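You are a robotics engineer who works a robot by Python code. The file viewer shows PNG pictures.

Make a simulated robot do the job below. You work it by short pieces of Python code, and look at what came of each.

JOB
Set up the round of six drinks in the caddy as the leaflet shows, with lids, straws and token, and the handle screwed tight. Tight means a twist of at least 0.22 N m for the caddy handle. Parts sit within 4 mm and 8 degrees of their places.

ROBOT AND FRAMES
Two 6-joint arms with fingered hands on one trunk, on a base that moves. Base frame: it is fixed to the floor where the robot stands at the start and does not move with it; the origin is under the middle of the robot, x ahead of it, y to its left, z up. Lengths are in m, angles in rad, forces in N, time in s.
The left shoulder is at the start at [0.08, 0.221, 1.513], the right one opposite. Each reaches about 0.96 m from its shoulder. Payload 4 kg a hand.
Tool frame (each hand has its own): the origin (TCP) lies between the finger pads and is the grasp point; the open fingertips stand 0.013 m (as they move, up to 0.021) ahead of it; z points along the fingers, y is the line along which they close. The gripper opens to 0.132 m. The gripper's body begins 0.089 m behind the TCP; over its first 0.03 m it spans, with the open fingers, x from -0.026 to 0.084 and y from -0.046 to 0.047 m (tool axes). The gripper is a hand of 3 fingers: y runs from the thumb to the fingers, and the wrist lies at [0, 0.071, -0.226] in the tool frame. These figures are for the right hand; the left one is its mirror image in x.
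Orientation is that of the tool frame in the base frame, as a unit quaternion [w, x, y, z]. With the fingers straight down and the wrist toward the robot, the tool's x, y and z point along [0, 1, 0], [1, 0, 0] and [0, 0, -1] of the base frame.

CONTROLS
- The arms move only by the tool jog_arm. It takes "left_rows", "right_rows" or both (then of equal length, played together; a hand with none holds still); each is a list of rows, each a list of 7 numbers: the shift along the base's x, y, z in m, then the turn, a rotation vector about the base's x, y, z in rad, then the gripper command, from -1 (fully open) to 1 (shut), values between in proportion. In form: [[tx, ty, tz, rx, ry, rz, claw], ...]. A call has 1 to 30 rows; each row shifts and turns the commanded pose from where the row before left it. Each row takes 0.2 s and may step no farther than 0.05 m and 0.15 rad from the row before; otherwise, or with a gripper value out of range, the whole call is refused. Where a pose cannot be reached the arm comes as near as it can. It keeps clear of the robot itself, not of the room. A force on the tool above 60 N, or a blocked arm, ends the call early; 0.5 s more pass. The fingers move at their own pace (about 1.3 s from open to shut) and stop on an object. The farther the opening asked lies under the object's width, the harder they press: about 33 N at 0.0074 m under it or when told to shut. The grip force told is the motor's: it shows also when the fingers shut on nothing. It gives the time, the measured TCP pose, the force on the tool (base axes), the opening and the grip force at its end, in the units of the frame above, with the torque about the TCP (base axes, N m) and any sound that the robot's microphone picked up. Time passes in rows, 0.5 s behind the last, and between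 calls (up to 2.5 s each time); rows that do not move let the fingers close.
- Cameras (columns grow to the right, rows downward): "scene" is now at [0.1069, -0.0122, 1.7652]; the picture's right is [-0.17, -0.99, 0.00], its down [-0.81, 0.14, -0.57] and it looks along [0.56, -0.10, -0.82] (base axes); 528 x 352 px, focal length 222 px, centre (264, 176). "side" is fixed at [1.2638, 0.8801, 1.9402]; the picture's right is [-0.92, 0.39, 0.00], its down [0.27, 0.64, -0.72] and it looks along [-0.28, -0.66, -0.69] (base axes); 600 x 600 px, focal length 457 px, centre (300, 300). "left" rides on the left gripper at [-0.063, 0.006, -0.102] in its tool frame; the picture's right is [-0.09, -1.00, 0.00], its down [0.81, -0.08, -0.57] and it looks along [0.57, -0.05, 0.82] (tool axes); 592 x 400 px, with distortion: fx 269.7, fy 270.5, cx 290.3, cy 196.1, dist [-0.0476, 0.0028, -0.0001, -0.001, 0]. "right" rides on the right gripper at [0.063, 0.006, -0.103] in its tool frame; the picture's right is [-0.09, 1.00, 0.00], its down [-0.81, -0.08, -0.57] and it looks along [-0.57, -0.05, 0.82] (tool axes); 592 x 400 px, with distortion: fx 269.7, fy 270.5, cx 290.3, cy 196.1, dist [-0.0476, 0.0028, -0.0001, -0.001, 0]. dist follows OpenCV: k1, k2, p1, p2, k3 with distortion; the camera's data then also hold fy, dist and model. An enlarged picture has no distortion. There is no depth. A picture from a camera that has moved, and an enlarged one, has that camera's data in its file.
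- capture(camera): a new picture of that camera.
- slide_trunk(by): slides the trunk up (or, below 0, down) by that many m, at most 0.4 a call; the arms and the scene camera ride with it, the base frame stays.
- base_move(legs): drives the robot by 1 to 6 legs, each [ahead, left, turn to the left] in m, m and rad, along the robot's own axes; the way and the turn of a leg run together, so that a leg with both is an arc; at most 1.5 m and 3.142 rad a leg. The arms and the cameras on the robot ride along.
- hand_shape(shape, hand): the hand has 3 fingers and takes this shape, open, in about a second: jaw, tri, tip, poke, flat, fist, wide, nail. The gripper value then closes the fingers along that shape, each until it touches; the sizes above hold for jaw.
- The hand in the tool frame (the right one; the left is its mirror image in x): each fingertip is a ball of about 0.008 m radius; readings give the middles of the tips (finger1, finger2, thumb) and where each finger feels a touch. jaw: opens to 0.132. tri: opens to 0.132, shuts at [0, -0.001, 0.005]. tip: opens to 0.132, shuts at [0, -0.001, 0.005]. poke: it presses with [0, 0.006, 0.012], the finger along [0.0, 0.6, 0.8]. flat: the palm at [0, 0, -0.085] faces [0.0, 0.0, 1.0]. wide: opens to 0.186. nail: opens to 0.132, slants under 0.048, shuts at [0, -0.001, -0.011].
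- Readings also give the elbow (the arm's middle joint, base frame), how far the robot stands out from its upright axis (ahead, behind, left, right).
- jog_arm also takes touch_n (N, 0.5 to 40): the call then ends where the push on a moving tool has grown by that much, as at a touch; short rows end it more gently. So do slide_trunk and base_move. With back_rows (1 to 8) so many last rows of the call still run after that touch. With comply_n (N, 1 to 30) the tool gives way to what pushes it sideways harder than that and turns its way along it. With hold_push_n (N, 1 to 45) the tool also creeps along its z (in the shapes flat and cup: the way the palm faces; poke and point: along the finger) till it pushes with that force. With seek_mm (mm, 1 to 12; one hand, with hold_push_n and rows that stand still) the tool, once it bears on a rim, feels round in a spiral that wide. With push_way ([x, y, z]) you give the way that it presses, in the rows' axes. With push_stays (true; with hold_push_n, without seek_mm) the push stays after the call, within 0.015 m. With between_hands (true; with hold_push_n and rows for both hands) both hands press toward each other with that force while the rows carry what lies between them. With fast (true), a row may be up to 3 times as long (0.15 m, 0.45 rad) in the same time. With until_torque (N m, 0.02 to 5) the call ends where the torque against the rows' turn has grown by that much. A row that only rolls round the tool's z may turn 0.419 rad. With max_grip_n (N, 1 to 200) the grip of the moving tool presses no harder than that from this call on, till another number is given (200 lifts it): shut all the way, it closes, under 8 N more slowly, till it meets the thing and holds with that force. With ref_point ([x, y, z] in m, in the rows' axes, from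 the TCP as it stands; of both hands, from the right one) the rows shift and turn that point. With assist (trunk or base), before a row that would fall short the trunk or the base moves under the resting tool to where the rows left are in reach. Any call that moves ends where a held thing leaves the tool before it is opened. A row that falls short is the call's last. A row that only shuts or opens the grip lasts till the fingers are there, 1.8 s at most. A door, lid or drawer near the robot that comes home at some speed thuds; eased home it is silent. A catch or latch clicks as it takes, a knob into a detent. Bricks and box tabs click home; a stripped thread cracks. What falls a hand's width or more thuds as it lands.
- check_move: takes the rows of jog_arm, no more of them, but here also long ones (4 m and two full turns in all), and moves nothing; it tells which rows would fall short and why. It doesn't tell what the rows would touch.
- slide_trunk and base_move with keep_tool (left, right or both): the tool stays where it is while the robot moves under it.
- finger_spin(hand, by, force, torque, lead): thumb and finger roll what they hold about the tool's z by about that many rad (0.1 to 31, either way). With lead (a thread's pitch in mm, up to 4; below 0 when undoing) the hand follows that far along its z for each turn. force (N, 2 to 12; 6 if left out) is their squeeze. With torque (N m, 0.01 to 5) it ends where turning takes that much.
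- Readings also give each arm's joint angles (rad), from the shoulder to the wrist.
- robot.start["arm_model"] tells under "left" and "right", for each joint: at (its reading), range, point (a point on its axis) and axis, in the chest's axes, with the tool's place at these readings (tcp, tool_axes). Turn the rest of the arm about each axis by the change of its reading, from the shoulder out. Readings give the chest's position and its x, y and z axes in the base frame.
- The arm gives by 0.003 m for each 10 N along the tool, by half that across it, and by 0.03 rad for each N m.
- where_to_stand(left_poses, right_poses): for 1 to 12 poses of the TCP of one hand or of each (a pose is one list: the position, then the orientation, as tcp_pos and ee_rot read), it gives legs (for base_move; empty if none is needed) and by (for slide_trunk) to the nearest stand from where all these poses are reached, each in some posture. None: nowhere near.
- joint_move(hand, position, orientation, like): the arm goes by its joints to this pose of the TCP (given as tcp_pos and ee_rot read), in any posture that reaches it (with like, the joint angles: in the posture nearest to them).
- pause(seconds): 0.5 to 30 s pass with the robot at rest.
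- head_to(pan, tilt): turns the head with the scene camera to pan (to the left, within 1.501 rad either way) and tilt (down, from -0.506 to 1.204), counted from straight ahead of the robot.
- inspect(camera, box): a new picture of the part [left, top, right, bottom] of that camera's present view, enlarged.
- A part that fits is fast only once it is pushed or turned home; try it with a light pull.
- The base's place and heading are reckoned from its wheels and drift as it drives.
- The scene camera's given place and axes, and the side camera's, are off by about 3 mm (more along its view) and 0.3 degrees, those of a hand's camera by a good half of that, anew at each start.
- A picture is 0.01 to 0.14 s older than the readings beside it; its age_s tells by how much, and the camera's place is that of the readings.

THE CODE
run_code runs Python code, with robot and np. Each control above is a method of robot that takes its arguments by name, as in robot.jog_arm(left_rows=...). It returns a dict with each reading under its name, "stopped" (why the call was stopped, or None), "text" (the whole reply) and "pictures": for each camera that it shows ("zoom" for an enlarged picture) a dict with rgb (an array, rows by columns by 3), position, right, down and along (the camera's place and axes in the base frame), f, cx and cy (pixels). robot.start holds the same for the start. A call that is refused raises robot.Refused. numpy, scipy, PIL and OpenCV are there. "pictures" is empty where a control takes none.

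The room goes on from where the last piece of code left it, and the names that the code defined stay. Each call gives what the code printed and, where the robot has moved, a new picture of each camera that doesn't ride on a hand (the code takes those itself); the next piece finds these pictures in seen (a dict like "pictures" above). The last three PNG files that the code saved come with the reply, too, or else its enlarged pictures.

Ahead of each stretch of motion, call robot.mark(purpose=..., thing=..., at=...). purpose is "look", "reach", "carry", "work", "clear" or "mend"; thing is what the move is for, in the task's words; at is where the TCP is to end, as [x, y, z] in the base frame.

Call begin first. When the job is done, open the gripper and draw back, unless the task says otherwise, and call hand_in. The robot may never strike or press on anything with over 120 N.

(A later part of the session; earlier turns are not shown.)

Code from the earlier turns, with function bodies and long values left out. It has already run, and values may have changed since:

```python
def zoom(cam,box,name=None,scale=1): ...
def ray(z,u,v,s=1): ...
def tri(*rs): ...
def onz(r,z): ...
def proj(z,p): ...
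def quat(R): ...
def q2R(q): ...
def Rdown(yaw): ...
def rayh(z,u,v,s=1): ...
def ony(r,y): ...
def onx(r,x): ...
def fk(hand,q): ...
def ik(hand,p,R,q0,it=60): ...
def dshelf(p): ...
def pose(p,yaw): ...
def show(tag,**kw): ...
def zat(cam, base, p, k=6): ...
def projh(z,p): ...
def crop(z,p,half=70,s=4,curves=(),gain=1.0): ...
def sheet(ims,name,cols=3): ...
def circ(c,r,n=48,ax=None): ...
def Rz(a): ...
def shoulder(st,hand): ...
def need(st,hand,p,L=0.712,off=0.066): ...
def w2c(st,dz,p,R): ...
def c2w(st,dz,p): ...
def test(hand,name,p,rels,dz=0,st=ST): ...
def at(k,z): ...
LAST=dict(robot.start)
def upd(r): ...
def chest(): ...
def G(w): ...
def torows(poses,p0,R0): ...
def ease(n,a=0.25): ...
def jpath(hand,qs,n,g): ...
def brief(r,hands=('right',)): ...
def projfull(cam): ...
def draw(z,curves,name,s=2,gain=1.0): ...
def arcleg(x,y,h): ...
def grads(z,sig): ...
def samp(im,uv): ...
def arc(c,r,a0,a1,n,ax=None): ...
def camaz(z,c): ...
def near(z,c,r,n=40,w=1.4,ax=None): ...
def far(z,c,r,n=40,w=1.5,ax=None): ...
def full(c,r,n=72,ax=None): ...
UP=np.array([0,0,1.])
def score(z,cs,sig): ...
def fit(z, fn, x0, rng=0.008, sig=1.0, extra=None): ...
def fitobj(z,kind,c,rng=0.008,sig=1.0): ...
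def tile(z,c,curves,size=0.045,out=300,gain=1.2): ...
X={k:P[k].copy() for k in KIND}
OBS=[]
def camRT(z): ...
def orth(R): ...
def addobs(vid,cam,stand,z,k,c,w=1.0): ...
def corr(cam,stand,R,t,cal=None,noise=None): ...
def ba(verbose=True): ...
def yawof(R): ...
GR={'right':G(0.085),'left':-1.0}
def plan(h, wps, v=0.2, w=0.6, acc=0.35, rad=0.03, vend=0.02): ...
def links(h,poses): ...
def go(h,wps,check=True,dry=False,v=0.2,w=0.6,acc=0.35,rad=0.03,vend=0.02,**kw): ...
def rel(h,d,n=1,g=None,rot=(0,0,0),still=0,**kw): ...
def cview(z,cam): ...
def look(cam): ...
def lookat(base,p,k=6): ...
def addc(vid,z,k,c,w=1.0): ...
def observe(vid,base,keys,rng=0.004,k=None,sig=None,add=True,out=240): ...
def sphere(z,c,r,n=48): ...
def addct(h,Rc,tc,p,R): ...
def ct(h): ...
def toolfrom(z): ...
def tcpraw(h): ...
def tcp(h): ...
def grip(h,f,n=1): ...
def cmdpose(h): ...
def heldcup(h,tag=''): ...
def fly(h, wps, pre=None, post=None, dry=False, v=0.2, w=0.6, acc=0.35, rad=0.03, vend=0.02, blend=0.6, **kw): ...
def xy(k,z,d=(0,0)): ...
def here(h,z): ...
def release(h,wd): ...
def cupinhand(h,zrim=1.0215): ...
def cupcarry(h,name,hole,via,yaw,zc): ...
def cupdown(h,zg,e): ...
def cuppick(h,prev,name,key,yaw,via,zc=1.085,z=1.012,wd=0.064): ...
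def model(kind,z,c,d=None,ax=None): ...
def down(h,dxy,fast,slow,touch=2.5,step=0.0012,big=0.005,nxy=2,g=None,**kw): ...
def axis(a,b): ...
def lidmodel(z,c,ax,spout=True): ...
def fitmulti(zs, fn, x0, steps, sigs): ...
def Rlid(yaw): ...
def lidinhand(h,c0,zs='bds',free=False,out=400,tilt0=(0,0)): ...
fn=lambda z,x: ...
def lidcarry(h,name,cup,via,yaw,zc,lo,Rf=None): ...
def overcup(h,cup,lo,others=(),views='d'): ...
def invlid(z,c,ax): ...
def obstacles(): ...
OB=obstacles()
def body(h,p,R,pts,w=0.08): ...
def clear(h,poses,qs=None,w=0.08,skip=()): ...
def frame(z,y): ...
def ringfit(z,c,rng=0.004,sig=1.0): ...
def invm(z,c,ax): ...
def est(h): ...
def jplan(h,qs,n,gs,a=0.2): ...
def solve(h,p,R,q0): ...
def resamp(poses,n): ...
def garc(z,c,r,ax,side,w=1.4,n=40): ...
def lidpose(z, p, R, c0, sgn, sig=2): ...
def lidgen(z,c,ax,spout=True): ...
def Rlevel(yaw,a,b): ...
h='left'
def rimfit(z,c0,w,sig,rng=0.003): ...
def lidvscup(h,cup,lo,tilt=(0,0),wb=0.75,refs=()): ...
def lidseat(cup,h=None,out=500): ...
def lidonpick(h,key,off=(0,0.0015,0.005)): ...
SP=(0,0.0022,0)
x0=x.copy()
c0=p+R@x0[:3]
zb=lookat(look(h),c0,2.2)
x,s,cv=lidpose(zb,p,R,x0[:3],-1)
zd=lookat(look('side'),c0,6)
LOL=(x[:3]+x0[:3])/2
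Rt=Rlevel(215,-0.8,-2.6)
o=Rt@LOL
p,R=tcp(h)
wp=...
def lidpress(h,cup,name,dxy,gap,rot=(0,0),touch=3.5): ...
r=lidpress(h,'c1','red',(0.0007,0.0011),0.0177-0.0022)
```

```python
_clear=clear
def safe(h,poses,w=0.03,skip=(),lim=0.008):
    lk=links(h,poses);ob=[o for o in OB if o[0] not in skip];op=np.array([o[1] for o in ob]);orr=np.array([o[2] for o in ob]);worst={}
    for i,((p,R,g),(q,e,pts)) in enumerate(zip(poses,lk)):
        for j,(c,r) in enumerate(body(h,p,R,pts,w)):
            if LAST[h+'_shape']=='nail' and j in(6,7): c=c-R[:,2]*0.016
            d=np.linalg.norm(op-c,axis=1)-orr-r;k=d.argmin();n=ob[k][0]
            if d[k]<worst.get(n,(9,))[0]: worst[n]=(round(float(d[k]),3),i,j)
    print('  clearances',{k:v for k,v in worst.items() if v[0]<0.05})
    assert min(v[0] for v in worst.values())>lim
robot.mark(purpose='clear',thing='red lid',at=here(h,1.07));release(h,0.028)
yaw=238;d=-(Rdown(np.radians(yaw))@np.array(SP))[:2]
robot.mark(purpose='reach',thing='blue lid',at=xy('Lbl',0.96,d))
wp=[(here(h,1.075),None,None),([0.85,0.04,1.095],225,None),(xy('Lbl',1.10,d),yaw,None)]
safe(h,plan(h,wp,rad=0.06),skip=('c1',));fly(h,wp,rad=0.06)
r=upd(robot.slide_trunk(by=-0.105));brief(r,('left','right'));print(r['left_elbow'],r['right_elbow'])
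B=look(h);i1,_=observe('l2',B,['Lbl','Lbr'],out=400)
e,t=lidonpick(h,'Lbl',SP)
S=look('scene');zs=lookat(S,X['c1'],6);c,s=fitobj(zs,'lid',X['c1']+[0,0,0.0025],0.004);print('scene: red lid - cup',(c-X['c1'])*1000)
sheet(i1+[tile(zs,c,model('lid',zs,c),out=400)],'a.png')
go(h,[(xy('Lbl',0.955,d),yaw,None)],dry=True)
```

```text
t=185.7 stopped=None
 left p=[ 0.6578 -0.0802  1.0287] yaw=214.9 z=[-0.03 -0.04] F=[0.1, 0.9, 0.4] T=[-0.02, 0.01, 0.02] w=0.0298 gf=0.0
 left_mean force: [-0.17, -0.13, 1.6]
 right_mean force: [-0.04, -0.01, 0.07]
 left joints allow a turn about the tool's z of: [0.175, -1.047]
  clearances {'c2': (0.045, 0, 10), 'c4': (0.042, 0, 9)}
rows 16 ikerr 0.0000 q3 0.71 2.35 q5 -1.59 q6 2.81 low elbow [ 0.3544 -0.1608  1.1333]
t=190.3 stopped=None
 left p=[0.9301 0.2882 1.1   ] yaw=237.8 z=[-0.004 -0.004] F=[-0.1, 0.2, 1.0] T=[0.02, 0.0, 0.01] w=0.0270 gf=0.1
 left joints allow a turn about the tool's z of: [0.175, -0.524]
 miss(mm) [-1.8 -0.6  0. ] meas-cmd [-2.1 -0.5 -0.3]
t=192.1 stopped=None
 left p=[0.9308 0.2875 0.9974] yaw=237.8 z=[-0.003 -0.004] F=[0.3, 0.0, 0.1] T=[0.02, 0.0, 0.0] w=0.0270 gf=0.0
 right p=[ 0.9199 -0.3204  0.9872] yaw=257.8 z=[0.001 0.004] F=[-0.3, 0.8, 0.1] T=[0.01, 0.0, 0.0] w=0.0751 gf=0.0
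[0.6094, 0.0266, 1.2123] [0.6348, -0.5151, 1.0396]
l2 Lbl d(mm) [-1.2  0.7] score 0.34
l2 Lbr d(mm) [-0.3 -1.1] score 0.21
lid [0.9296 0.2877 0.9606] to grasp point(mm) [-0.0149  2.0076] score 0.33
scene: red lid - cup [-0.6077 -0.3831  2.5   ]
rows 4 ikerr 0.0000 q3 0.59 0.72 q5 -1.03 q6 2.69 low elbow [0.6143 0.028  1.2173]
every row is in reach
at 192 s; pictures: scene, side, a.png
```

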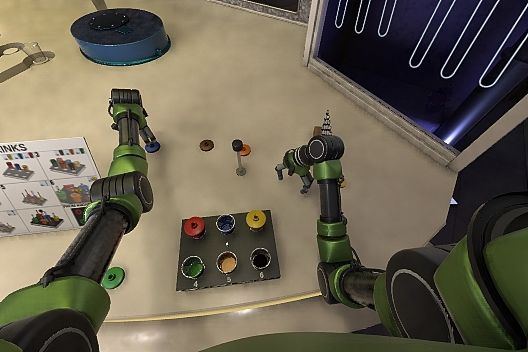

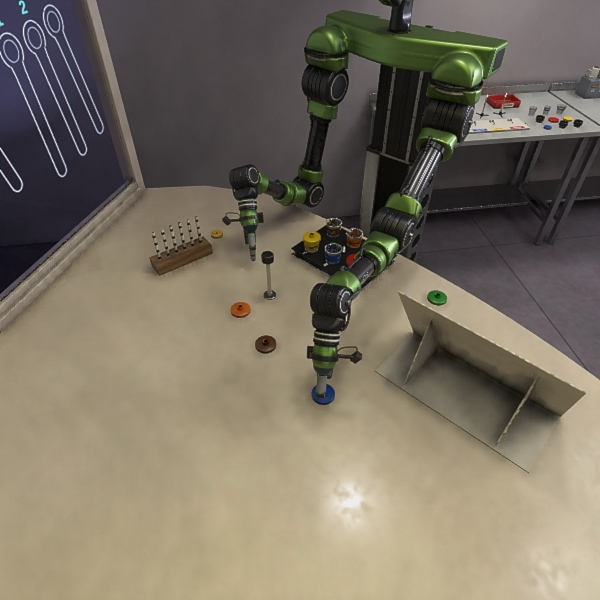

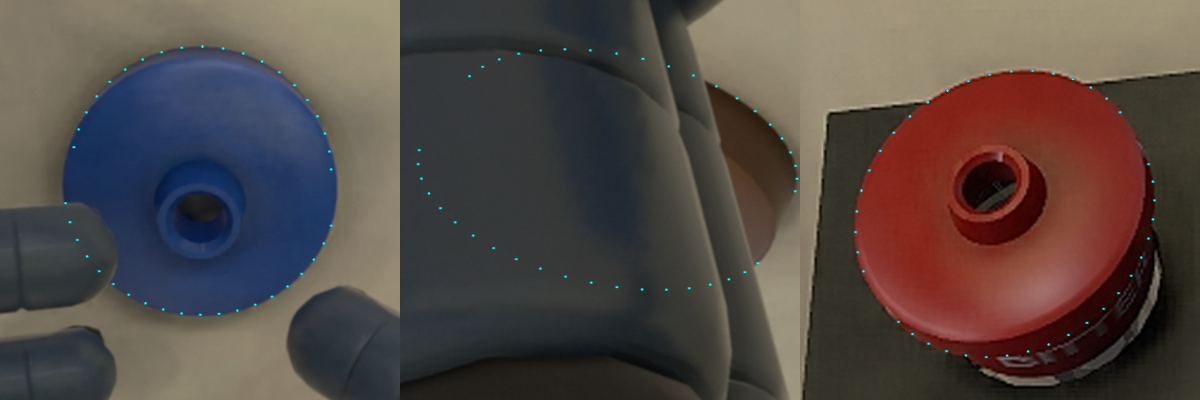

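```python
OBS[:]=[o for o in OBS if (o[0],o[1])!=('l2','Lbr')]
def spoutpinch(h,key,e):
    r=down(h,e,est(h)[0][2]-0.964,0.009,touch=2.5,big=0.005)
    assert r['stopped'] and 0.956<est(h)[0][2]<0.9635
    e,t=lidonpick(h,key,SP);assert np.linalg.norm(e)<0.0035
    g=GR[h];r=upd(robot.jog_arm(**{h+'_rows':[[0,0,0,0,0,0,g]]*2+[[0,0,0,0,0,0,1.0]]},hold_push_n=3,max_grip_n=5));GR[h]=1.0;brief(r,(h,))
def lidcheck(h):
    p,R=tcp(h);ft=np.array(LAST[h+'_fingertips']);lo=np.array([0,(ft[0,1]+ft[1,1])/4+ft[2,1]/2+0.002,-0.0013]);c0=p+R@lo
    zb=lookat(look(h),c0,2.2);x,s,cv=lidpose(zb,p,R,lo,-1);print('lid in tool',np.round(x[:3]*1000,1),'tilt',np.round(np.degrees(x[3:]),1),'score %.2f'%s,'tips',ft.tolist())
    zd=lookat(look('side'),c0,6);sheet([tile(zb,c0,cv,out=500),tile(zd,c0,lidgen(zd,p+R@x[:3],-R@axis(x[3],x[4])),out=500)],'a.png');return x
spoutpinch(h,'Lbl',e)
robot.mark(purpose='carry',thing='blue lid',at=xy('c2',1.031))
r=upd(robot.slide_trunk(by=0.012));brief(r,(h,));x=lidcheck(h)
```

```text
t=195.2 stopped=stopped in row 13 (left hand): the force on the tool changed by as much as was asked; the commanded pose now lies on the row's line, as far along as the tool got
 left p=[0.9304 0.2896 0.9598] yaw=237.8 z=[-0.004 -0.005] F=[-0.2, -0.1, 0.8] T=[0.0, 0.0, -0.02] w=0.0282 gf=0.1
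 left_touch: [None, None, [0.0013, -0.0212, -0.0003]]
 left joints allow a turn about the tool's z of: [0.175, -0.349]
 stopped in row 13 (left hand): the force on the tool changed by as much as was asked; the commanded pose now lies on the row's line, as far along as the tool got
lid [0.9286 0.2878 0.9606] to grasp point(mm) [-0.5374  0.0387] score 0.30
t=196.8 stopped=None
 left p=[0.9301 0.2893 0.9593] yaw=237.8 z=[-0.004 -0.005] F=[-0.5, 0.2, 1.3] T=[0.01, -0.04, 0.04] w=0.0118 gf=5.0
 left_mean force: [0.14, 0.4, 2.34]
 left_touch: [None, [0.0062, 0.0123, -0.0066], [-0.0003, -0.0059, -0.0062]]
 right_mean force: [0.35, 0.13, -0.14]
 left joints allow a turn about the tool's z of: [0.175, -0.349]
t=197.9 stopped=None
 left p=[0.9327 0.2897 0.9709] yaw=237.8 z=[-0.005 -0.007] F=[0.0, 0.1, 1.0] T=[-0.03, 0.04, 0.0] w=0.0115 gf=5.2
 left_touch: [[-0.0066, 0.0116, -0.006], [0.0061, 0.0117, -0.0071], [0.0008, -0.0041, -0.01]]
lid in tool [-0.9  4.6 -1.1] tilt [1.  3.7] score 0.26 tips [[-0.0119, 0.0175, -0.0108], [0.0119, 0.0145, -0.0109], [0.0004, -0.0112, -0.0135]]
at 198 s; pictures: scene, side, a.png
```

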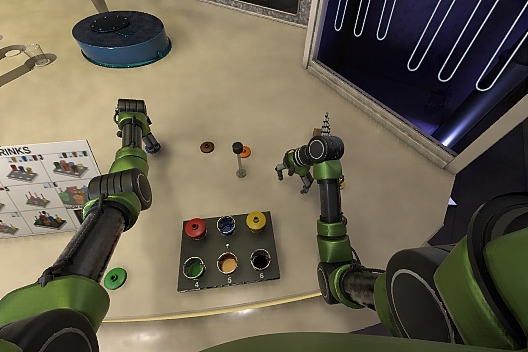

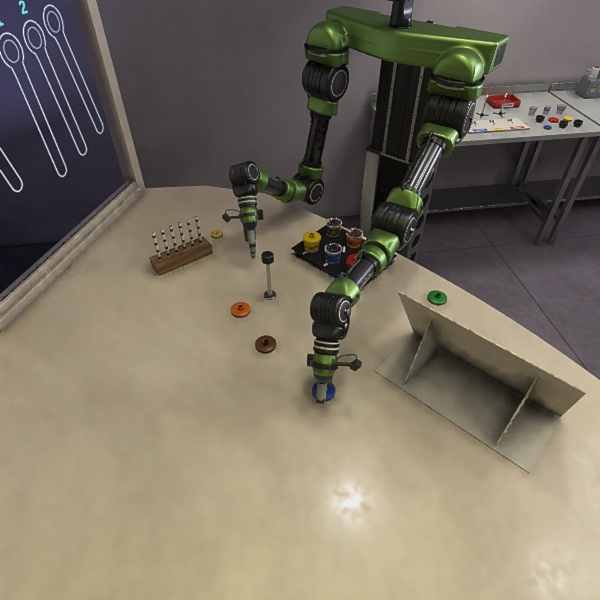

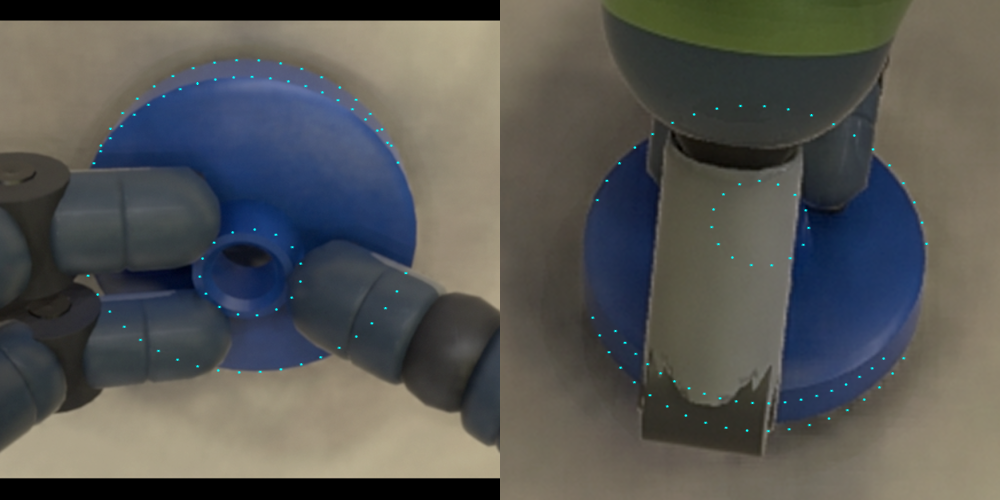

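```python
r=upd(robot.slide_trunk(by=0.06));brief(r,(h,));assert not r['stopped']
def lidto(h,cup,x,via,yaw,tilt,zc=1.056,v=0.11):
    lo=x[:3].copy();lo[2]=-0.0014;Rt=Rlevel(yaw,*tilt);o=Rt@lo
    wp=via+[(xy(cup,zc,-o[:2]),Rt,None),(xy(cup,1.0315+0.007+0.0096-o[2],-o[:2]),Rt,None)]
    safe(h,plan(h,wp,v=v,acc=0.15,rad=0.04),w=0.012,skip=(cup,))
    r=fly(h,wp,v=v,acc=0.15,rad=0.04);return lo
lo=lidto(h,'c2',x,[([0.80,0.0,1.056],Rlevel(218,0.5,1.5),None)],205,(0.5,1.5))
out=lidvscup(h,'c2',lo,refs=['c5'])
```

```text
t=199.2 stopped=None
 left p=[0.9307 0.2902 1.0302] yaw=237.8 z=[-0.005 -0.006] F=[-0.7, 1.0, 0.1] T=[-0.01, 0.0, 0.01] w=0.0107 gf=4.5
 left_touch: [[-0.0074, 0.0118, -0.0055], [0.0053, 0.0104, -0.0087], [-0.0016, -0.0042, -0.0108]]
  clearances {'c4': (0.041, 12, 11), 'c1': (0.034, 21, 10), 'c3': (0.048, 26, 7), 'c5': (0.038, 26, 9)}
rows 27 ikerr 0.0001 q3 0.69 2.35 q5 -1.58 q6 2.84 low elbow [ 0.3455 -0.1606  1.101 ]
t=205.4 stopped=None
 left p=[ 0.6966 -0.1674  1.0475] yaw=204.9 z=[0.025 0.017] F=[0.5, 0.8, -0.3] T=[0.0, 0.0, 0.0] w=0.0109 gf=3.4
 left_touch: [[-0.0067, 0.0123, -0.0054], [0.0055, 0.0118, -0.0103], [-0.0008, -0.0035, -0.0097]]
 left joints allow a turn about the tool's z of: [0.175, -0.873]
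 miss(mm) [ 1.3 -1.9  0.7] meas-cmd [ 1.4 -1.9  1.1]
hand cam: lid in tool [-2.2  4.1 -3.4] tilt in tool [-1.2  0.6] in world [-0.3 -1.8] score 0.33
  rim by hand cam d(mm) [0.3 0.8] score 0.54  lid-rim [ 0.9 -1.3 20.4]
  ref c5 [0.6 1.2] score 0.31
side cam: rim d(mm) [1.7 0.8] score 0.57 lid-rim [ 1.1 -1.9] across view -1.9 along view -1.2 t [-0.89  0.47] tilt [-4.7 -0.5]
at 205 s; pictures: scene, side, a.png
```

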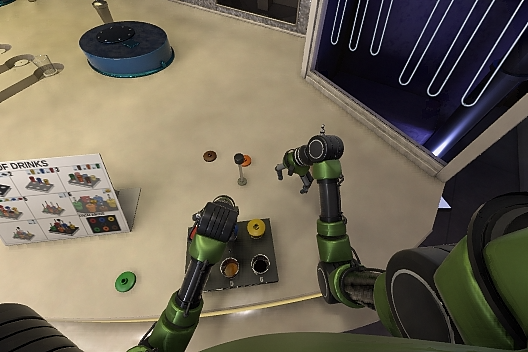

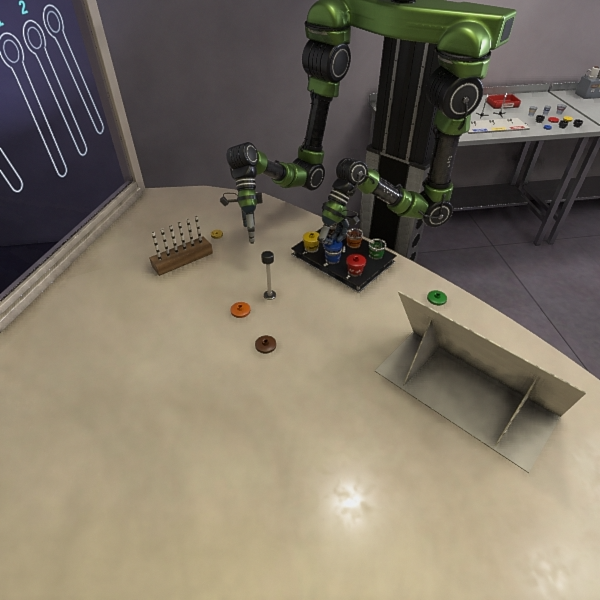

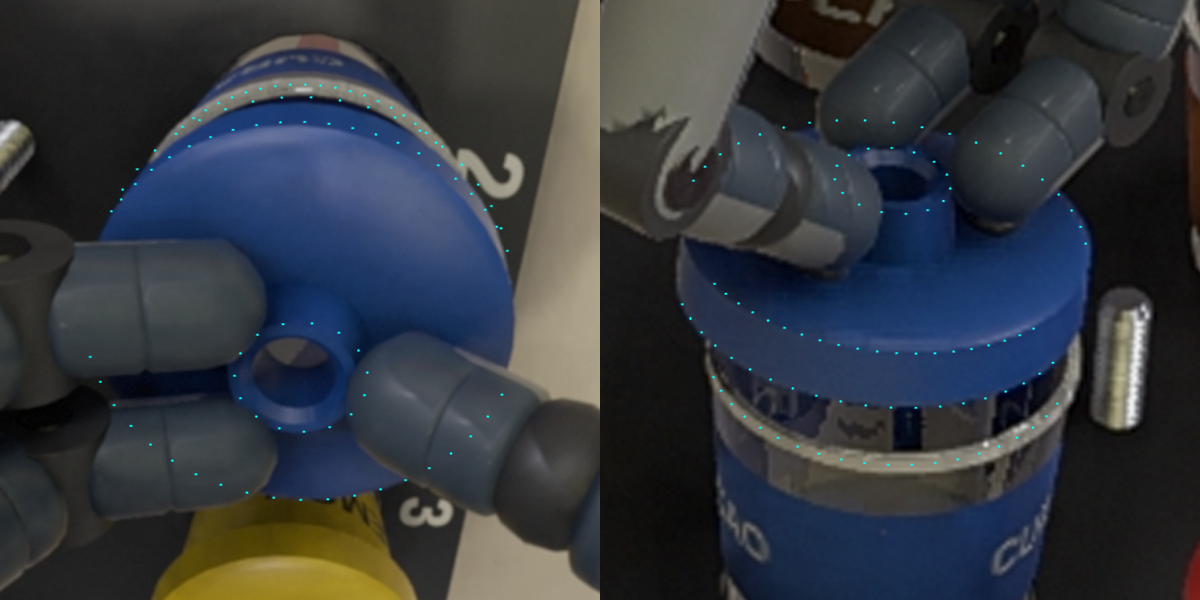

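```python
r=lidpress(h,'c2','blue',(-0.0016,0.0009),0.0175,rot=(0,3.3))
```

```text
t=208.2 stopped=stopped in row 11 (left hand): the force on the tool changed by as much as was asked; the commanded pose now lies on the row's line, as far along as the tool got
 left p=[ 0.6946 -0.1645  1.0306] yaw=205.0 z=[-0.027  0.021] F=[0.4, 0.1, 1.7] T=[0.01, 0.02, 0.02] w=0.0107 gf=4.9
 left_touch: [[-0.0068, 0.0111, -0.0052], [0.0072, 0.0098, -0.0042], [0.0014, -0.0048, -0.009]]
 left joints allow a turn about the tool's z of: [0.175, -0.873]
 heard: snap
 stopped in row 11 (left hand): the force on the tool changed by as much as was asked; the commanded pose now lies on the row's line, as far along as the tool got
went down 16.2 of 17.5
c2 side: lid across -0.2 mm, top above rim 1.8 mm tilt [-0.   0.5] score 0.28
at 208 s; pictures: scene, side, a.png
```

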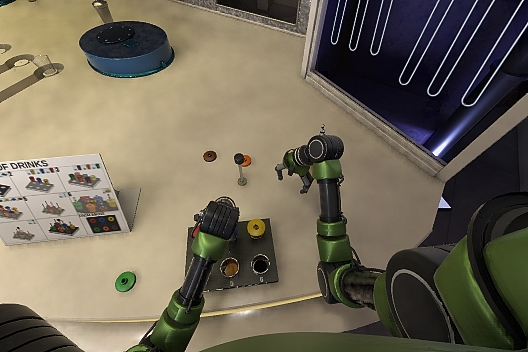

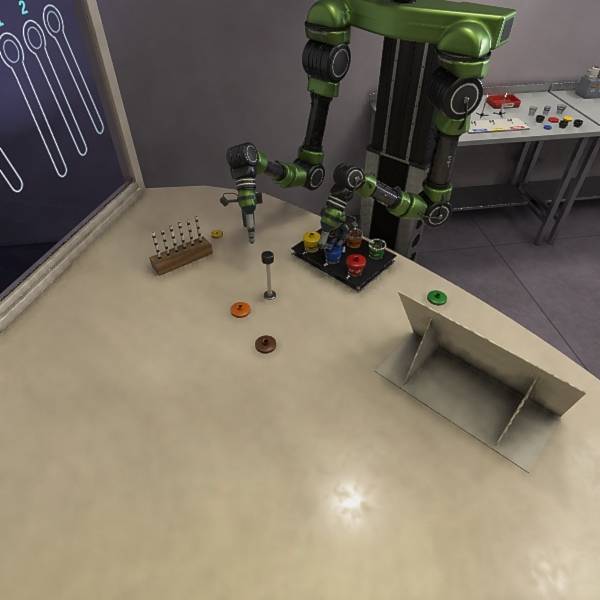

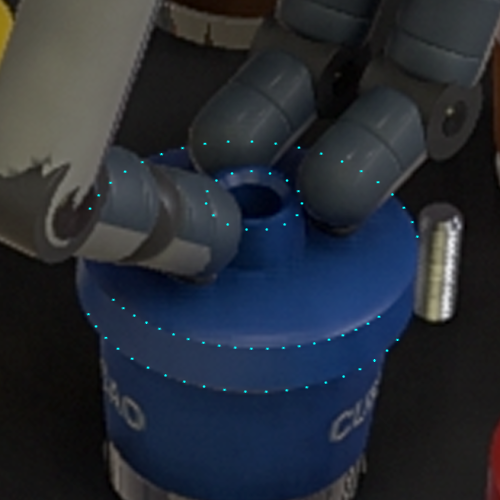

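```python
def tolid(h,prev,name,key,yaw,via,skip,zc=1.072,zh=0.982):
    robot.mark(purpose='clear',thing=prev+' lid',at=here(h,zc));release(h,0.028)
    d=-(Rdown(np.radians(yaw))@np.array(SP))[:2]
    robot.mark(purpose='reach',thing=name+' lid',at=xy(key,0.96,d))
    wp=[(here(h,zc),None,None)]+via+[(xy(key,1.05,d),yaw,None),(xy(key,zh,d),yaw,None)]
    safe(h,plan(h,wp,rad=0.05),skip=skip);go(h,wp[:-1]+[(xy(key,0.955,d),yaw,None)],dry=True,rad=0.05);fly(h,wp,rad=0.05)
    return lidonpick(h,key,SP)
e,t=tolid(h,'blue','brown','Lbr',218,[([0.83,-0.01,1.072],210,None)],('c2',))
S=look('scene');zs=lookat(S,X['c2'],6);c,s=fitobj(zs,'lid',X['c2']+[0,0,0.0025],0.004);print('scene: blue lid - cup',(c-X['c2'])*1000,s)
spoutpinch(h,'Lbr',e)
robot.mark(purpose='carry',thing='brown lid',at=xy('c6',1.031))
r=upd(robot.slide_trunk(by=0.012));brief(r,(h,));x=lidcheck(h)
```

```text
t=209.8 stopped=None
 left p=[ 0.694  -0.1639  1.0303] yaw=204.9 z=[-0.027  0.02 ] F=[0.1, -0.2, -0.4] T=[-0.02, 0.01, 0.0] w=0.0289 gf=0.0
 left_mean force: [-0.05, 0.22, 1.3]
 right_mean force: [-0.14, -0.36, 0.04]
 left joints allow a turn about the tool's z of: [0.175, -0.873]
  clearances {'c5': (0.037, 0, 9), 'c1': (0.048, 0, 7), 'c4': (0.037, 7, 11)}
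rows 16 ikerr 0.0001 q3 0.62 2.34 q5 -1.67 q6 2.93 low elbow [ 0.3391 -0.1617  1.0996]
every row is in reach
rows 16 ikerr 0.0001 q3 0.75 2.35 q5 -1.66 q6 2.93 low elbow [ 0.3386 -0.1617  1.0997]
t=213.5 stopped=None
 left p=[1.0121 0.0739 0.9829] yaw=218.1 z=[ 0.    -0.004] F=[-0.4, 0.4, -0.3] T=[0.0, 0.02, 0.01] w=0.0276 gf=0.1
 left joints allow a turn about the tool's z of: [0.175, -0.698]
 miss(mm) [-1.1 -1.7  0.9] meas-cmd [-0.8 -1.2  0.8]
lid [1.0097 0.0745 0.9606] to grasp point(mm) [-0.6485  1.9306] score 0.33
scene: blue lid - cup [-0.3291  0.1241  2.5   ] 0.37476906180381775
t=216.3 stopped=stopped in row 11 (left hand): the force on the tool changed by as much as was asked; the commanded pose now lies on the row's line, as far along as the tool got
 left p=[1.0139 0.0762 0.9604] yaw=218.0 z=[0.    0.001] F=[-0.1, -0.5, 1.9] T=[0.01, -0.02, 0.01] w=0.0278 gf=0.1
 left_touch: [None, None, [-0.0011, -0.0219, -0.0011]]
 left joints allow a turn about the tool's z of: [0.175, -0.524]
 stopped in row 11 (left hand): the force on the tool changed by as much as was asked; the commanded pose now lies on the row's line, as far along as the tool got
lid [1.0114 0.0752 0.9606] to grasp point(mm) [-0.7204  0.4025] score 0.30
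t=217.7 stopped=None
 left p=[1.0134 0.0767 0.9598] yaw=218.0 z=[0.    0.001] F=[1.1, -0.2, 1.7] T=[0.03, 0.0, 0.02] w=0.0108 gf=4.5
 left_mean force: [0.45, 0.32, 1.74]
 left_touch: [[-0.009, 0.0132, -0.0071], [0.0048, 0.0108, -0.0095], [-0.0015, -0.0061, -0.0051]]
 right_mean force: [-0.15, 0.05, -0.16]
 left joints allow a turn about the tool's z of: [0.175, -0.524]
t=218.6 stopped=None
 left p=[1.0124 0.0766 0.9705] yaw=218.1 z=[-0.    -0.001] F=[0.0, -0.1, 0.1] T=[0.02, -0.02, -0.03] w=0.0098 gf=5.5
 left_touch: [[-0.0075, 0.0117, -0.0068], [0.0061, 0.0079, -0.0082], [-0.0024, -0.0051, -0.0102]]
lid in tool [-2.4  4.3 -1.9] tilt [-0.3  0.7] score 0.26 tips [[-0.0121, 0.0185, -0.0111], [0.0114, 0.0107, -0.0116], [-0.0001, -0.0109, -0.0132]]
at 219 s; pictures: scene, side, a.png
```

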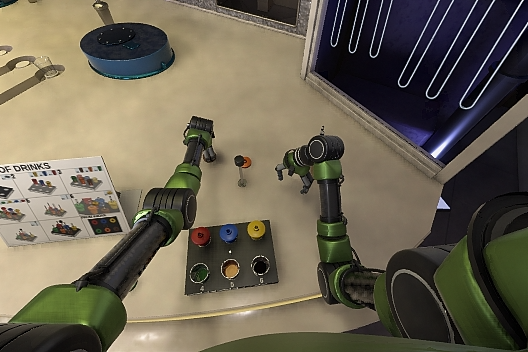

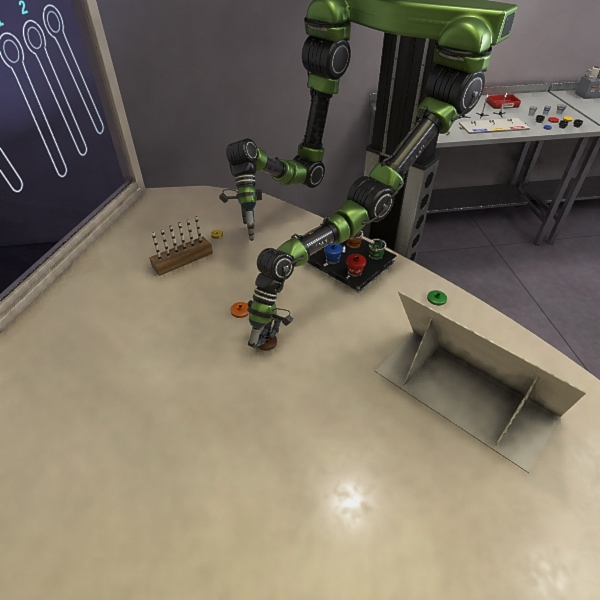

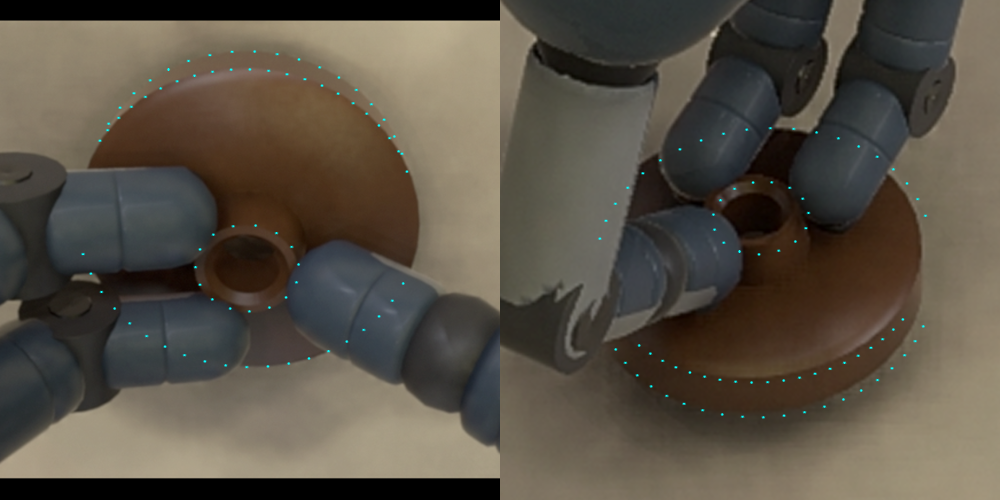

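```python
tl=(-0.5,-1.5)
lo=lidto(h,'c6',x,[([0.88,0.03,0.978],Rlevel(214,*tl),None),([0.785,-0.03,1.064],Rlevel(209,*tl),None),([0.645,-0.235,1.064],Rlevel(190,*tl),None)],184,tl,zc=1.062)
out=lidvscup(h,'c6',lo,refs=[])
```

```text
clearances {'c1': (0.043, 16, 10), 'c4': (0.047, 8, 11), 'c2': (0.008, 20, 7), 'c5': (0.024, 24, 10), 'c3': (0.034, 25, 8)}
Traceback (most recent call last):
  File "code87", line 2, in <module>
    lo=lidto(h,'c6',x,[([0.88,0.03,0.978],Rlevel(214,*tl),None),([0.785,-0.03,1.064],Rlevel(209,*tl),None),([0.645,-0.235,1.064],Rlevel(190,*tl),None)],184,tl,zc=1.062)
  File "code84", line 5, in lidto
    safe(h,plan(h,wp,v=v,acc=0.15,rad=0.04),w=0.012,skip=(cup,))
    ~~~~^^^^^^^^^^^^^^^^^^^^^^^^^^^^^^^^^^^^^^^^^^^^^^^^^^^^^^^^
  File "code82", line 10, in safe
    assert min(v[0] for v in worst.values())>lim
           ^^^^^^^^^^^^^^^^^^^^^^^^^^^^^^^^^^^^^
AssertionError
at 219 s; pictures: none, as the robot has not moved
```

```python
lo=lidto(h,'c6',x,[([0.88,0.03,0.978],Rlevel(214,*tl),None),([0.785,-0.03,1.068],Rlevel(209,*tl),None),([0.645,-0.235,1.068],Rlevel(190,*tl),None)],184,tl,zc=1.064)
out=lidvscup(h,'c6',lo,refs=[])
```

```text
clearances {'c1': (0.046, 16, 10), 'c4': (0.047, 8, 11), 'c2': (0.012, 20, 7), 'c5': (0.027, 24, 10), 'c3': (0.037, 30, 8)}
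rows 31 ikerr 0.0001 q3 0.76 2.45 q5 -1.64 q6 2.94 low elbow [ 0.3437 -0.161   1.1113]
t=225.9 stopped=None
 left p=[ 0.6294 -0.3018  1.0482] yaw=184.0 z=[-0.031 -0.007] F=[0.1, 0.4, 0.7] T=[0.0, 0.0, 0.01] w=0.0082 gf=5.3
 left_touch: [[-0.008, 0.0116, -0.009], [0.0049, 0.0068, -0.0108], [-0.0033, -0.004, -0.0113]]
 left joints allow a turn about the tool's z of: [0.349, -0.698]
 miss(mm) [-1.1  0.3  1.6] meas-cmd [-1.4  0.3  0.7]
hand cam: lid in tool [-2.6  4.   0.2] tilt in tool [-1.4  4. ] in world [ 5.8 -0.7] score 0.32
  rim by hand cam d(mm) [-1.3  1.8] score 0.37  lid-rim [ 0.4 -1.3 17.7]
side cam: rim d(mm) [1.8 0.9] score 0.51 lid-rim [-1.8 -2.7] across view 0.3 along view -3.2 t [-0.89  0.46] tilt [-1.5 -2.2]
at 226 s; pictures: scene, side, a.png
```

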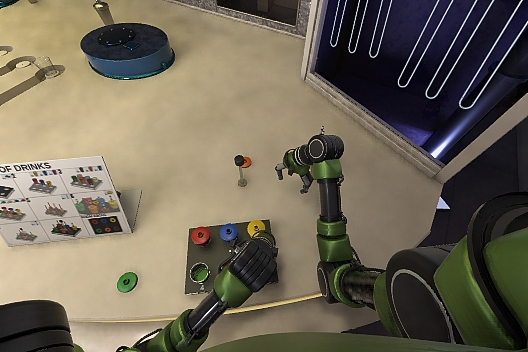

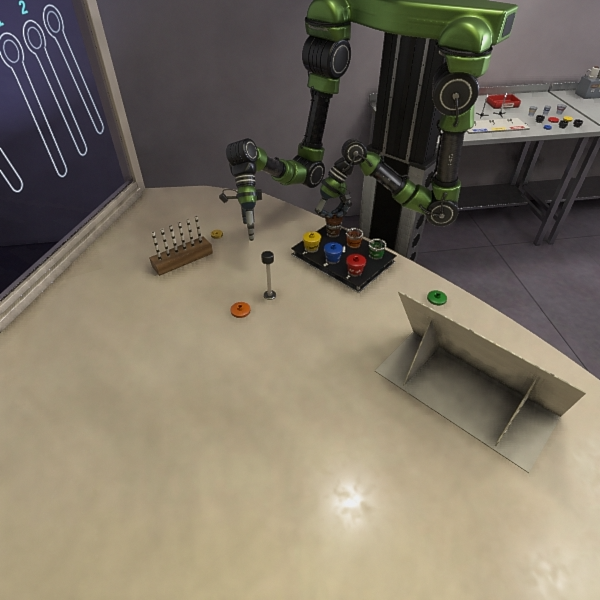

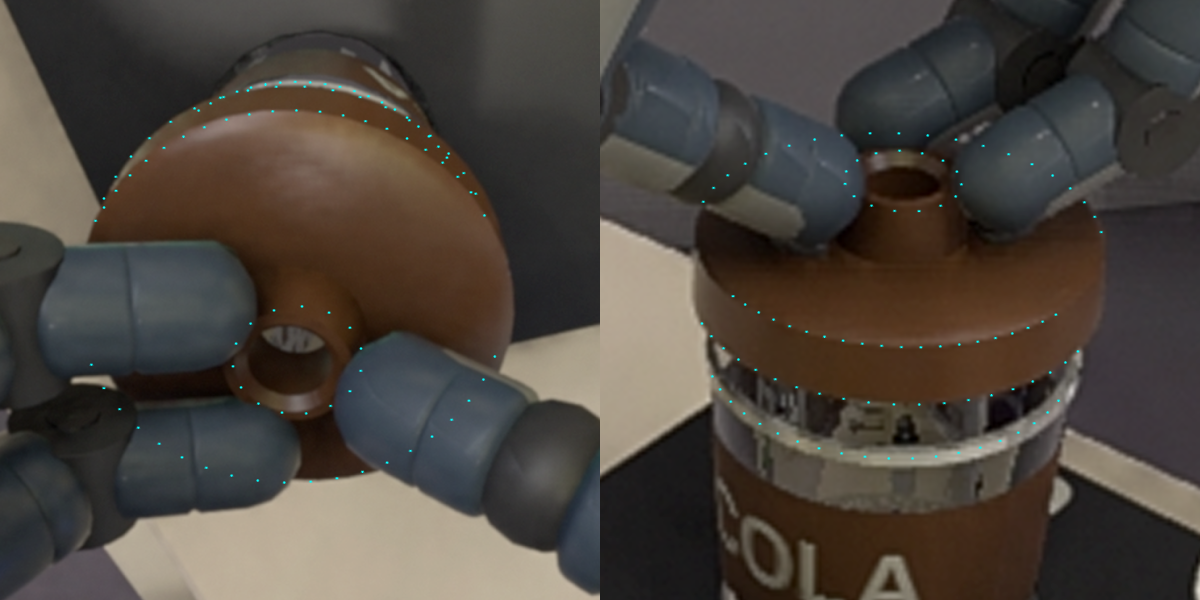

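```python
r=lidpress(h,'c6','brown',(0.0008,0.0009),0.017,rot=(-1.5,0.8))
```

```text
t=229.0 stopped=stopped in row 13 (left hand): the force on the tool changed by as much as was asked; the commanded pose now lies on the row's line, as far along as the tool got
 left p=[ 0.6325 -0.301   1.0308] yaw=184.0 z=[-0.043 -0.031] F=[-0.6, -0.5, 1.4] T=[0.01, -0.01, 0.01] w=0.0084 gf=4.8
 left_touch: [[-0.0077, 0.0121, -0.0079], [0.0062, 0.0065, -0.0079], [-0.0027, -0.0047, -0.0102]]
 left joints allow a turn about the tool's z of: [0.349, -0.698]
 heard: snap
 stopped in row 13 (left hand): the force on the tool changed by as much as was asked; the commanded pose now lies on the row's line, as far along as the tool got
went down 17.6 of 17.0
c6 side: lid across -0.9 mm, top above rim -2.4 mm tilt [-3.4 -5.4] score 0.27
at 229 s; pictures: scene, side, a.png
```

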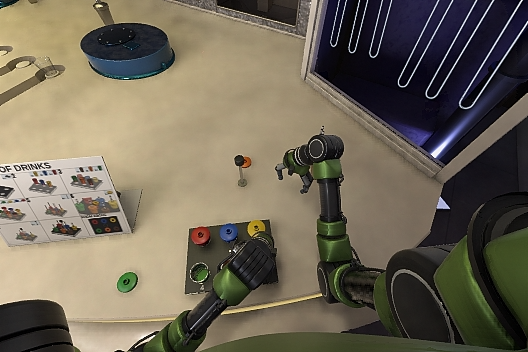

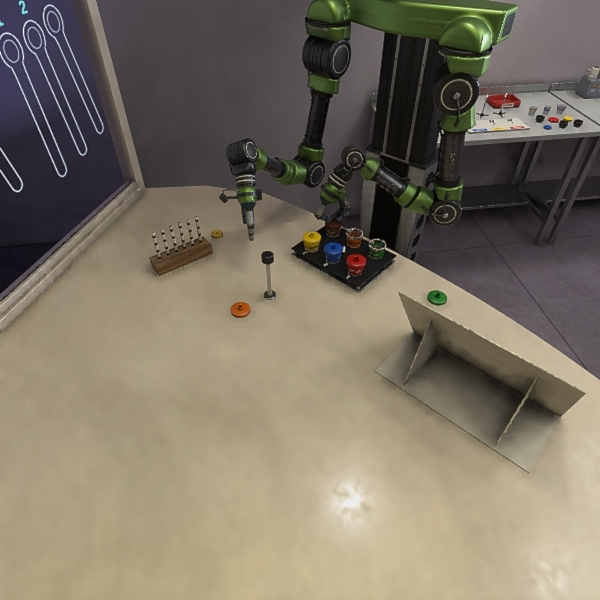

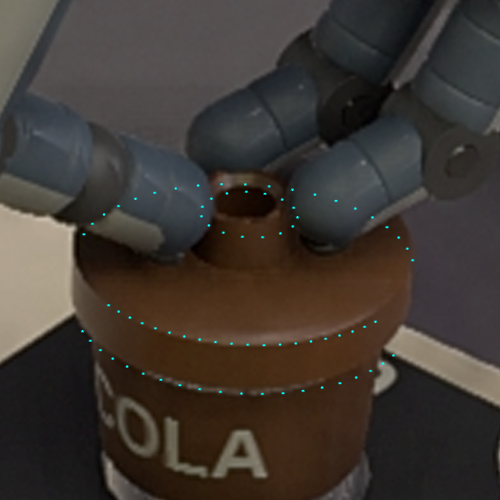

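```python
robot.mark(purpose='clear',thing='brown lid',at=[0.25,0.2,1.10]);release('left',0.028)
yaw=266;d=-(Rdown(np.radians(yaw))@np.array(SP))[:2]
robot.mark(purpose='reach',thing='orange lid',at=xy('Lor',0.96,d))
r=upd(robot.hand_shape(shape='nail',hand='right'));GR['right']=-1.0
pl=plan('left',[(here('left',1.075),None,None),([0.67,-0.12,1.08],215,None),([0.58,0.07,1.085],255,None),([0.42,0.185,1.09],290,None),([0.25,0.2,1.10],320,None)],rad=0.06)
pr=plan('right',[([1.03,-0.25,1.06],262,G(0.06)),(xy('Lor',1.05,d),yaw,G(0.028)),(xy('Lor',0.982,d),yaw,None)],rad=0.05,v=0.12)
print(len(pl),len(pr));n=max(len(pl),len(pr));pl=resamp(pl,n);pr=resamp(pr,n)
safe('left',pl,skip=('c6',));safe('right',pr,w=0.06)
for hh,pp in (('left',pl),('right',pr)):
    qs=np.array([l[0] for l in links(hh,pp)]);print(hh,qs.min(0).round(2),qs.max(0).round(2))
rl=torows(pl,*tcp('left'));rr=torows(pr,*est('right'))
t=robot.check_move(left_rows=rl,right_rows=rr)['text'];print(t.split('\n')[0]);assert t.startswith('every row')
r=upd(robot.jog_arm(left_rows=rl,right_rows=rr));GR['right']=G(0.028);brief(r,('left','right'));h='right'
S=look('scene');D=look('side');ims=[];i2=[]
for k in ['c1','c2','c3','c6']:
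    y,t=lidseat(k,out=350);i2.append(t)
    zs=lookat(S,X[k],6);c,s=fitobj(zs,'lid',X[k]+[0,0,0.0025],0.004);print('  scene: lid - cup',(c-X[k])*1000,s);ims.append(tile(zs,c,lidgen(zs,c,UP),out=350))
sheet(ims+i2,'a.png',4)
e,t=lidonpick(h,'Lor',SP)
```

```text
t=230.6 stopped=None
 left p=[ 0.6307 -0.3017  1.0311] yaw=184.1 z=[-0.042 -0.031] F=[0.7, -0.3, 0.7] T=[0.0, 0.02, -0.01] w=0.0299 gf=0.0
 left_mean force: [-0.15, 0.08, 1.69]
 left_touch: [None, None, [-0.0052, -0.021, -0.0038]]
 right_mean force: [0.03, -0.16, 0.11]
 left joints allow a turn about the tool's z of: [0.349, -0.698]
25 16
  clearances {'c5': (0.032, 4, 10), 'c3': (0.033, 0, 8), 'c2': (0.034, 5, 6), 'c1': (0.029, 8, 7)}
  clearances {'handle': (0.033, 14, 5)}
left [-1.04 -0.22  0.    2.31 -0.46 -1.76 -2.69] [ 1.22  0.03  0.    2.47 -0.33 -1.58 -2.62]
right [-0.21  0.17  0.    0.86  0.51 -1.71  2.22] [ 0.05  0.74  0.    2.02  0.55 -1.13  2.43]
every row is in reach
t=238.1 stopped=None
 left p=[0.2485 0.2011 1.1004] yaw=319.9 z=[ 0.007 -0.   ] F=[-0.1, 0.4, -0.4] T=[0.01, 0.02, 0.0] w=0.0283 gf=0.1
 right p=[ 1.0358 -0.0813  0.9828] yaw=266.0 z=[-0.003 -0.003] F=[-0.3, -0.7, 0.0] T=[0.01, 0.03, -0.01] w=0.0278 gf=0.0
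 left joints allow a turn about the tool's z of: [0.349, -0.524]
 right joints allow a turn about the tool's z of: [0.524, -0.698]
c1 side: lid across -0.2 mm, top above rim 2.1 mm tilt [0.5 0.6] score 0.37
  scene: lid - cup [-0.6468 -0.3493  2.5   ] 0.40419021248817444
c2 side: lid across -0.5 mm, top above rim 1.8 mm tilt [0.4 0.6] score 0.36
  scene: lid - cup [-0.4234 -0.0278  2.5   ] 0.3694157600402832
c3 side: lid across -0.6 mm, top above rim 1.5 mm tilt [0.4 0. ] score 0.39
  scene: lid - cup [-0.0187  0.0573  2.5   ] 0.4492613673210144
c6 side: lid across -0.2 mm, top above rim 1.3 mm tilt [0.6 0.8] score 0.33
  scene: lid - cup [-0.5491  0.6852  2.5   ] 0.31857091188430786
lid [ 1.0353 -0.084   0.9606] to grasp point(mm) [-0.4148 -0.4385] score 0.31
at 238 s; pictures: scene, side, a.png
```

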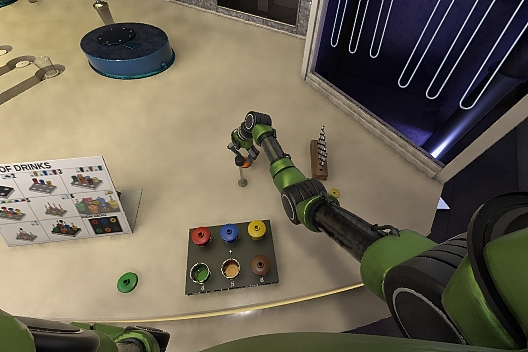

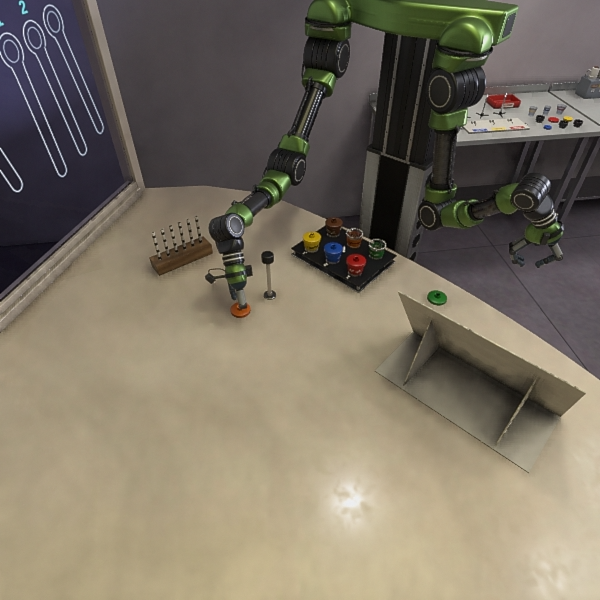

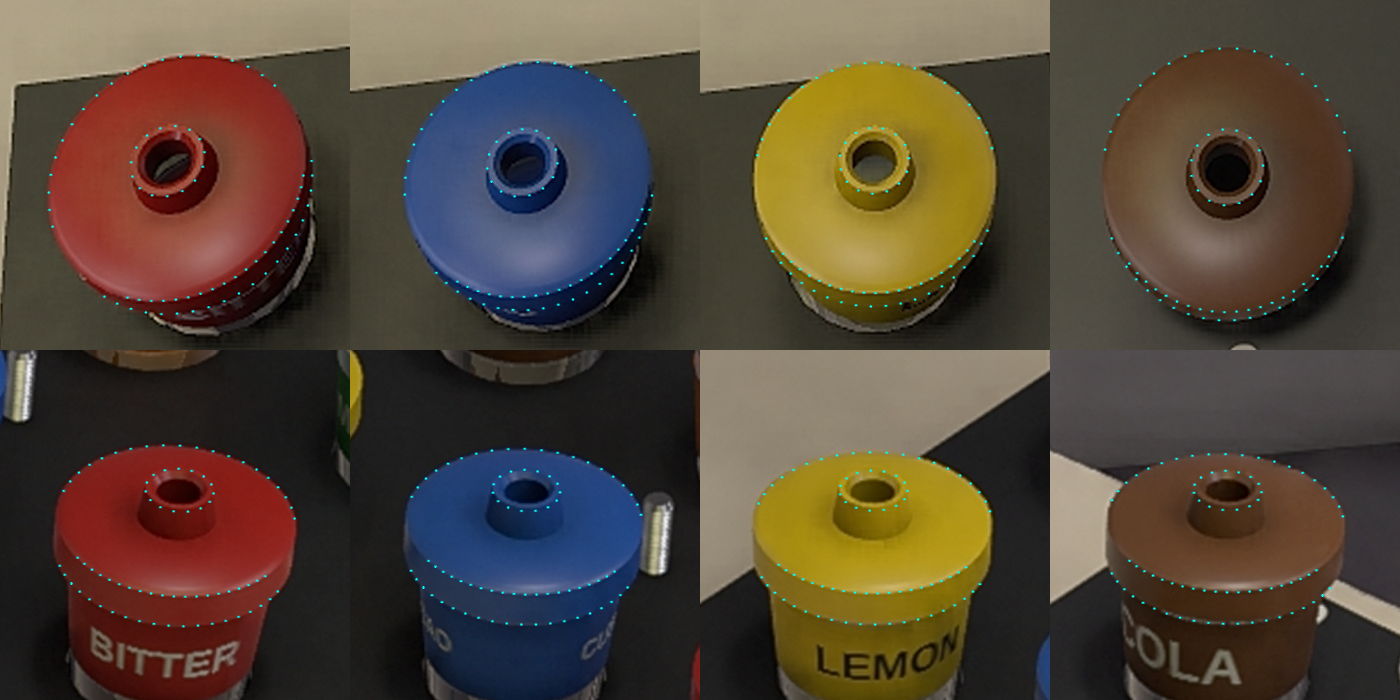

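```python
spoutpinch(h,'Lor',e)
robot.mark(purpose='carry',thing='orange lid',at=xy('c5',1.031))
r=upd(robot.slide_trunk(by=0.012));brief(r,(h,));x=lidcheck(h)
```

```text
t=240.8 stopped=stopped in row 11 (right hand): the force on the tool changed by as much as was asked; the commanded pose now lies on the row's line, as far along as the tool got
 right p=[ 1.037  -0.0817  0.9595] yaw=265.9 z=[-0.002 -0.002] F=[-0.3, -0.8, 0.8] T=[0.07, -0.01, -0.02] w=0.0278 gf=0.0
 right_touch: [None, None, [0.0009, -0.0226, -0.0015]]
 right joints allow a turn about the tool's z of: [0.524, -0.524]
 stopped in row 11 (right hand): the force on the tool changed by as much as was asked; the commanded pose now lies on the row's line, as far along as the tool got
lid [ 1.0363 -0.0834  0.9606] to grasp point(mm) [-0.6029  0.4429] score 0.27
t=242.5 stopped=None
 right p=[ 1.0369 -0.0827  0.9591] yaw=266.0 z=[-0.003 -0.003] F=[0.6, -1.2, 2.1] T=[0.0, -0.02, 0.0] w=0.0107 gf=0.7
 left_mean force: [0.09, -0.17, -0.09]
 right_mean force: [0.03, 0.03, 2.58]
 right_touch: [[0.0062, 0.006, -0.0024], None, [0.0, -0.0089, -0.0067]]
 right joints allow a turn about the tool's z of: [0.524, -0.524]
t=243.3 stopped=None
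 right p=[ 1.0365 -0.0826  0.9694] yaw=266.0 z=[-0.001 -0.003] F=[-0.5, 0.5, -0.9] T=[0.0, 0.0, 0.04] w=0.0091 gf=3.0
 right_touch: [[0.005, 0.0039, -0.0105], [-0.0075, 0.0117, -0.0074], [-0.0021, -0.0061, -0.0099]]
lid in tool [-2.9  3.2 -1.7] tilt [-1.3 -6. ] score 0.30 tips [[0.0123, 0.0062, -0.0109], [-0.0116, 0.0171, -0.0105], [0.0006, -0.0129, -0.0137]]
at 243 s; pictures: scene, side, a.png
```

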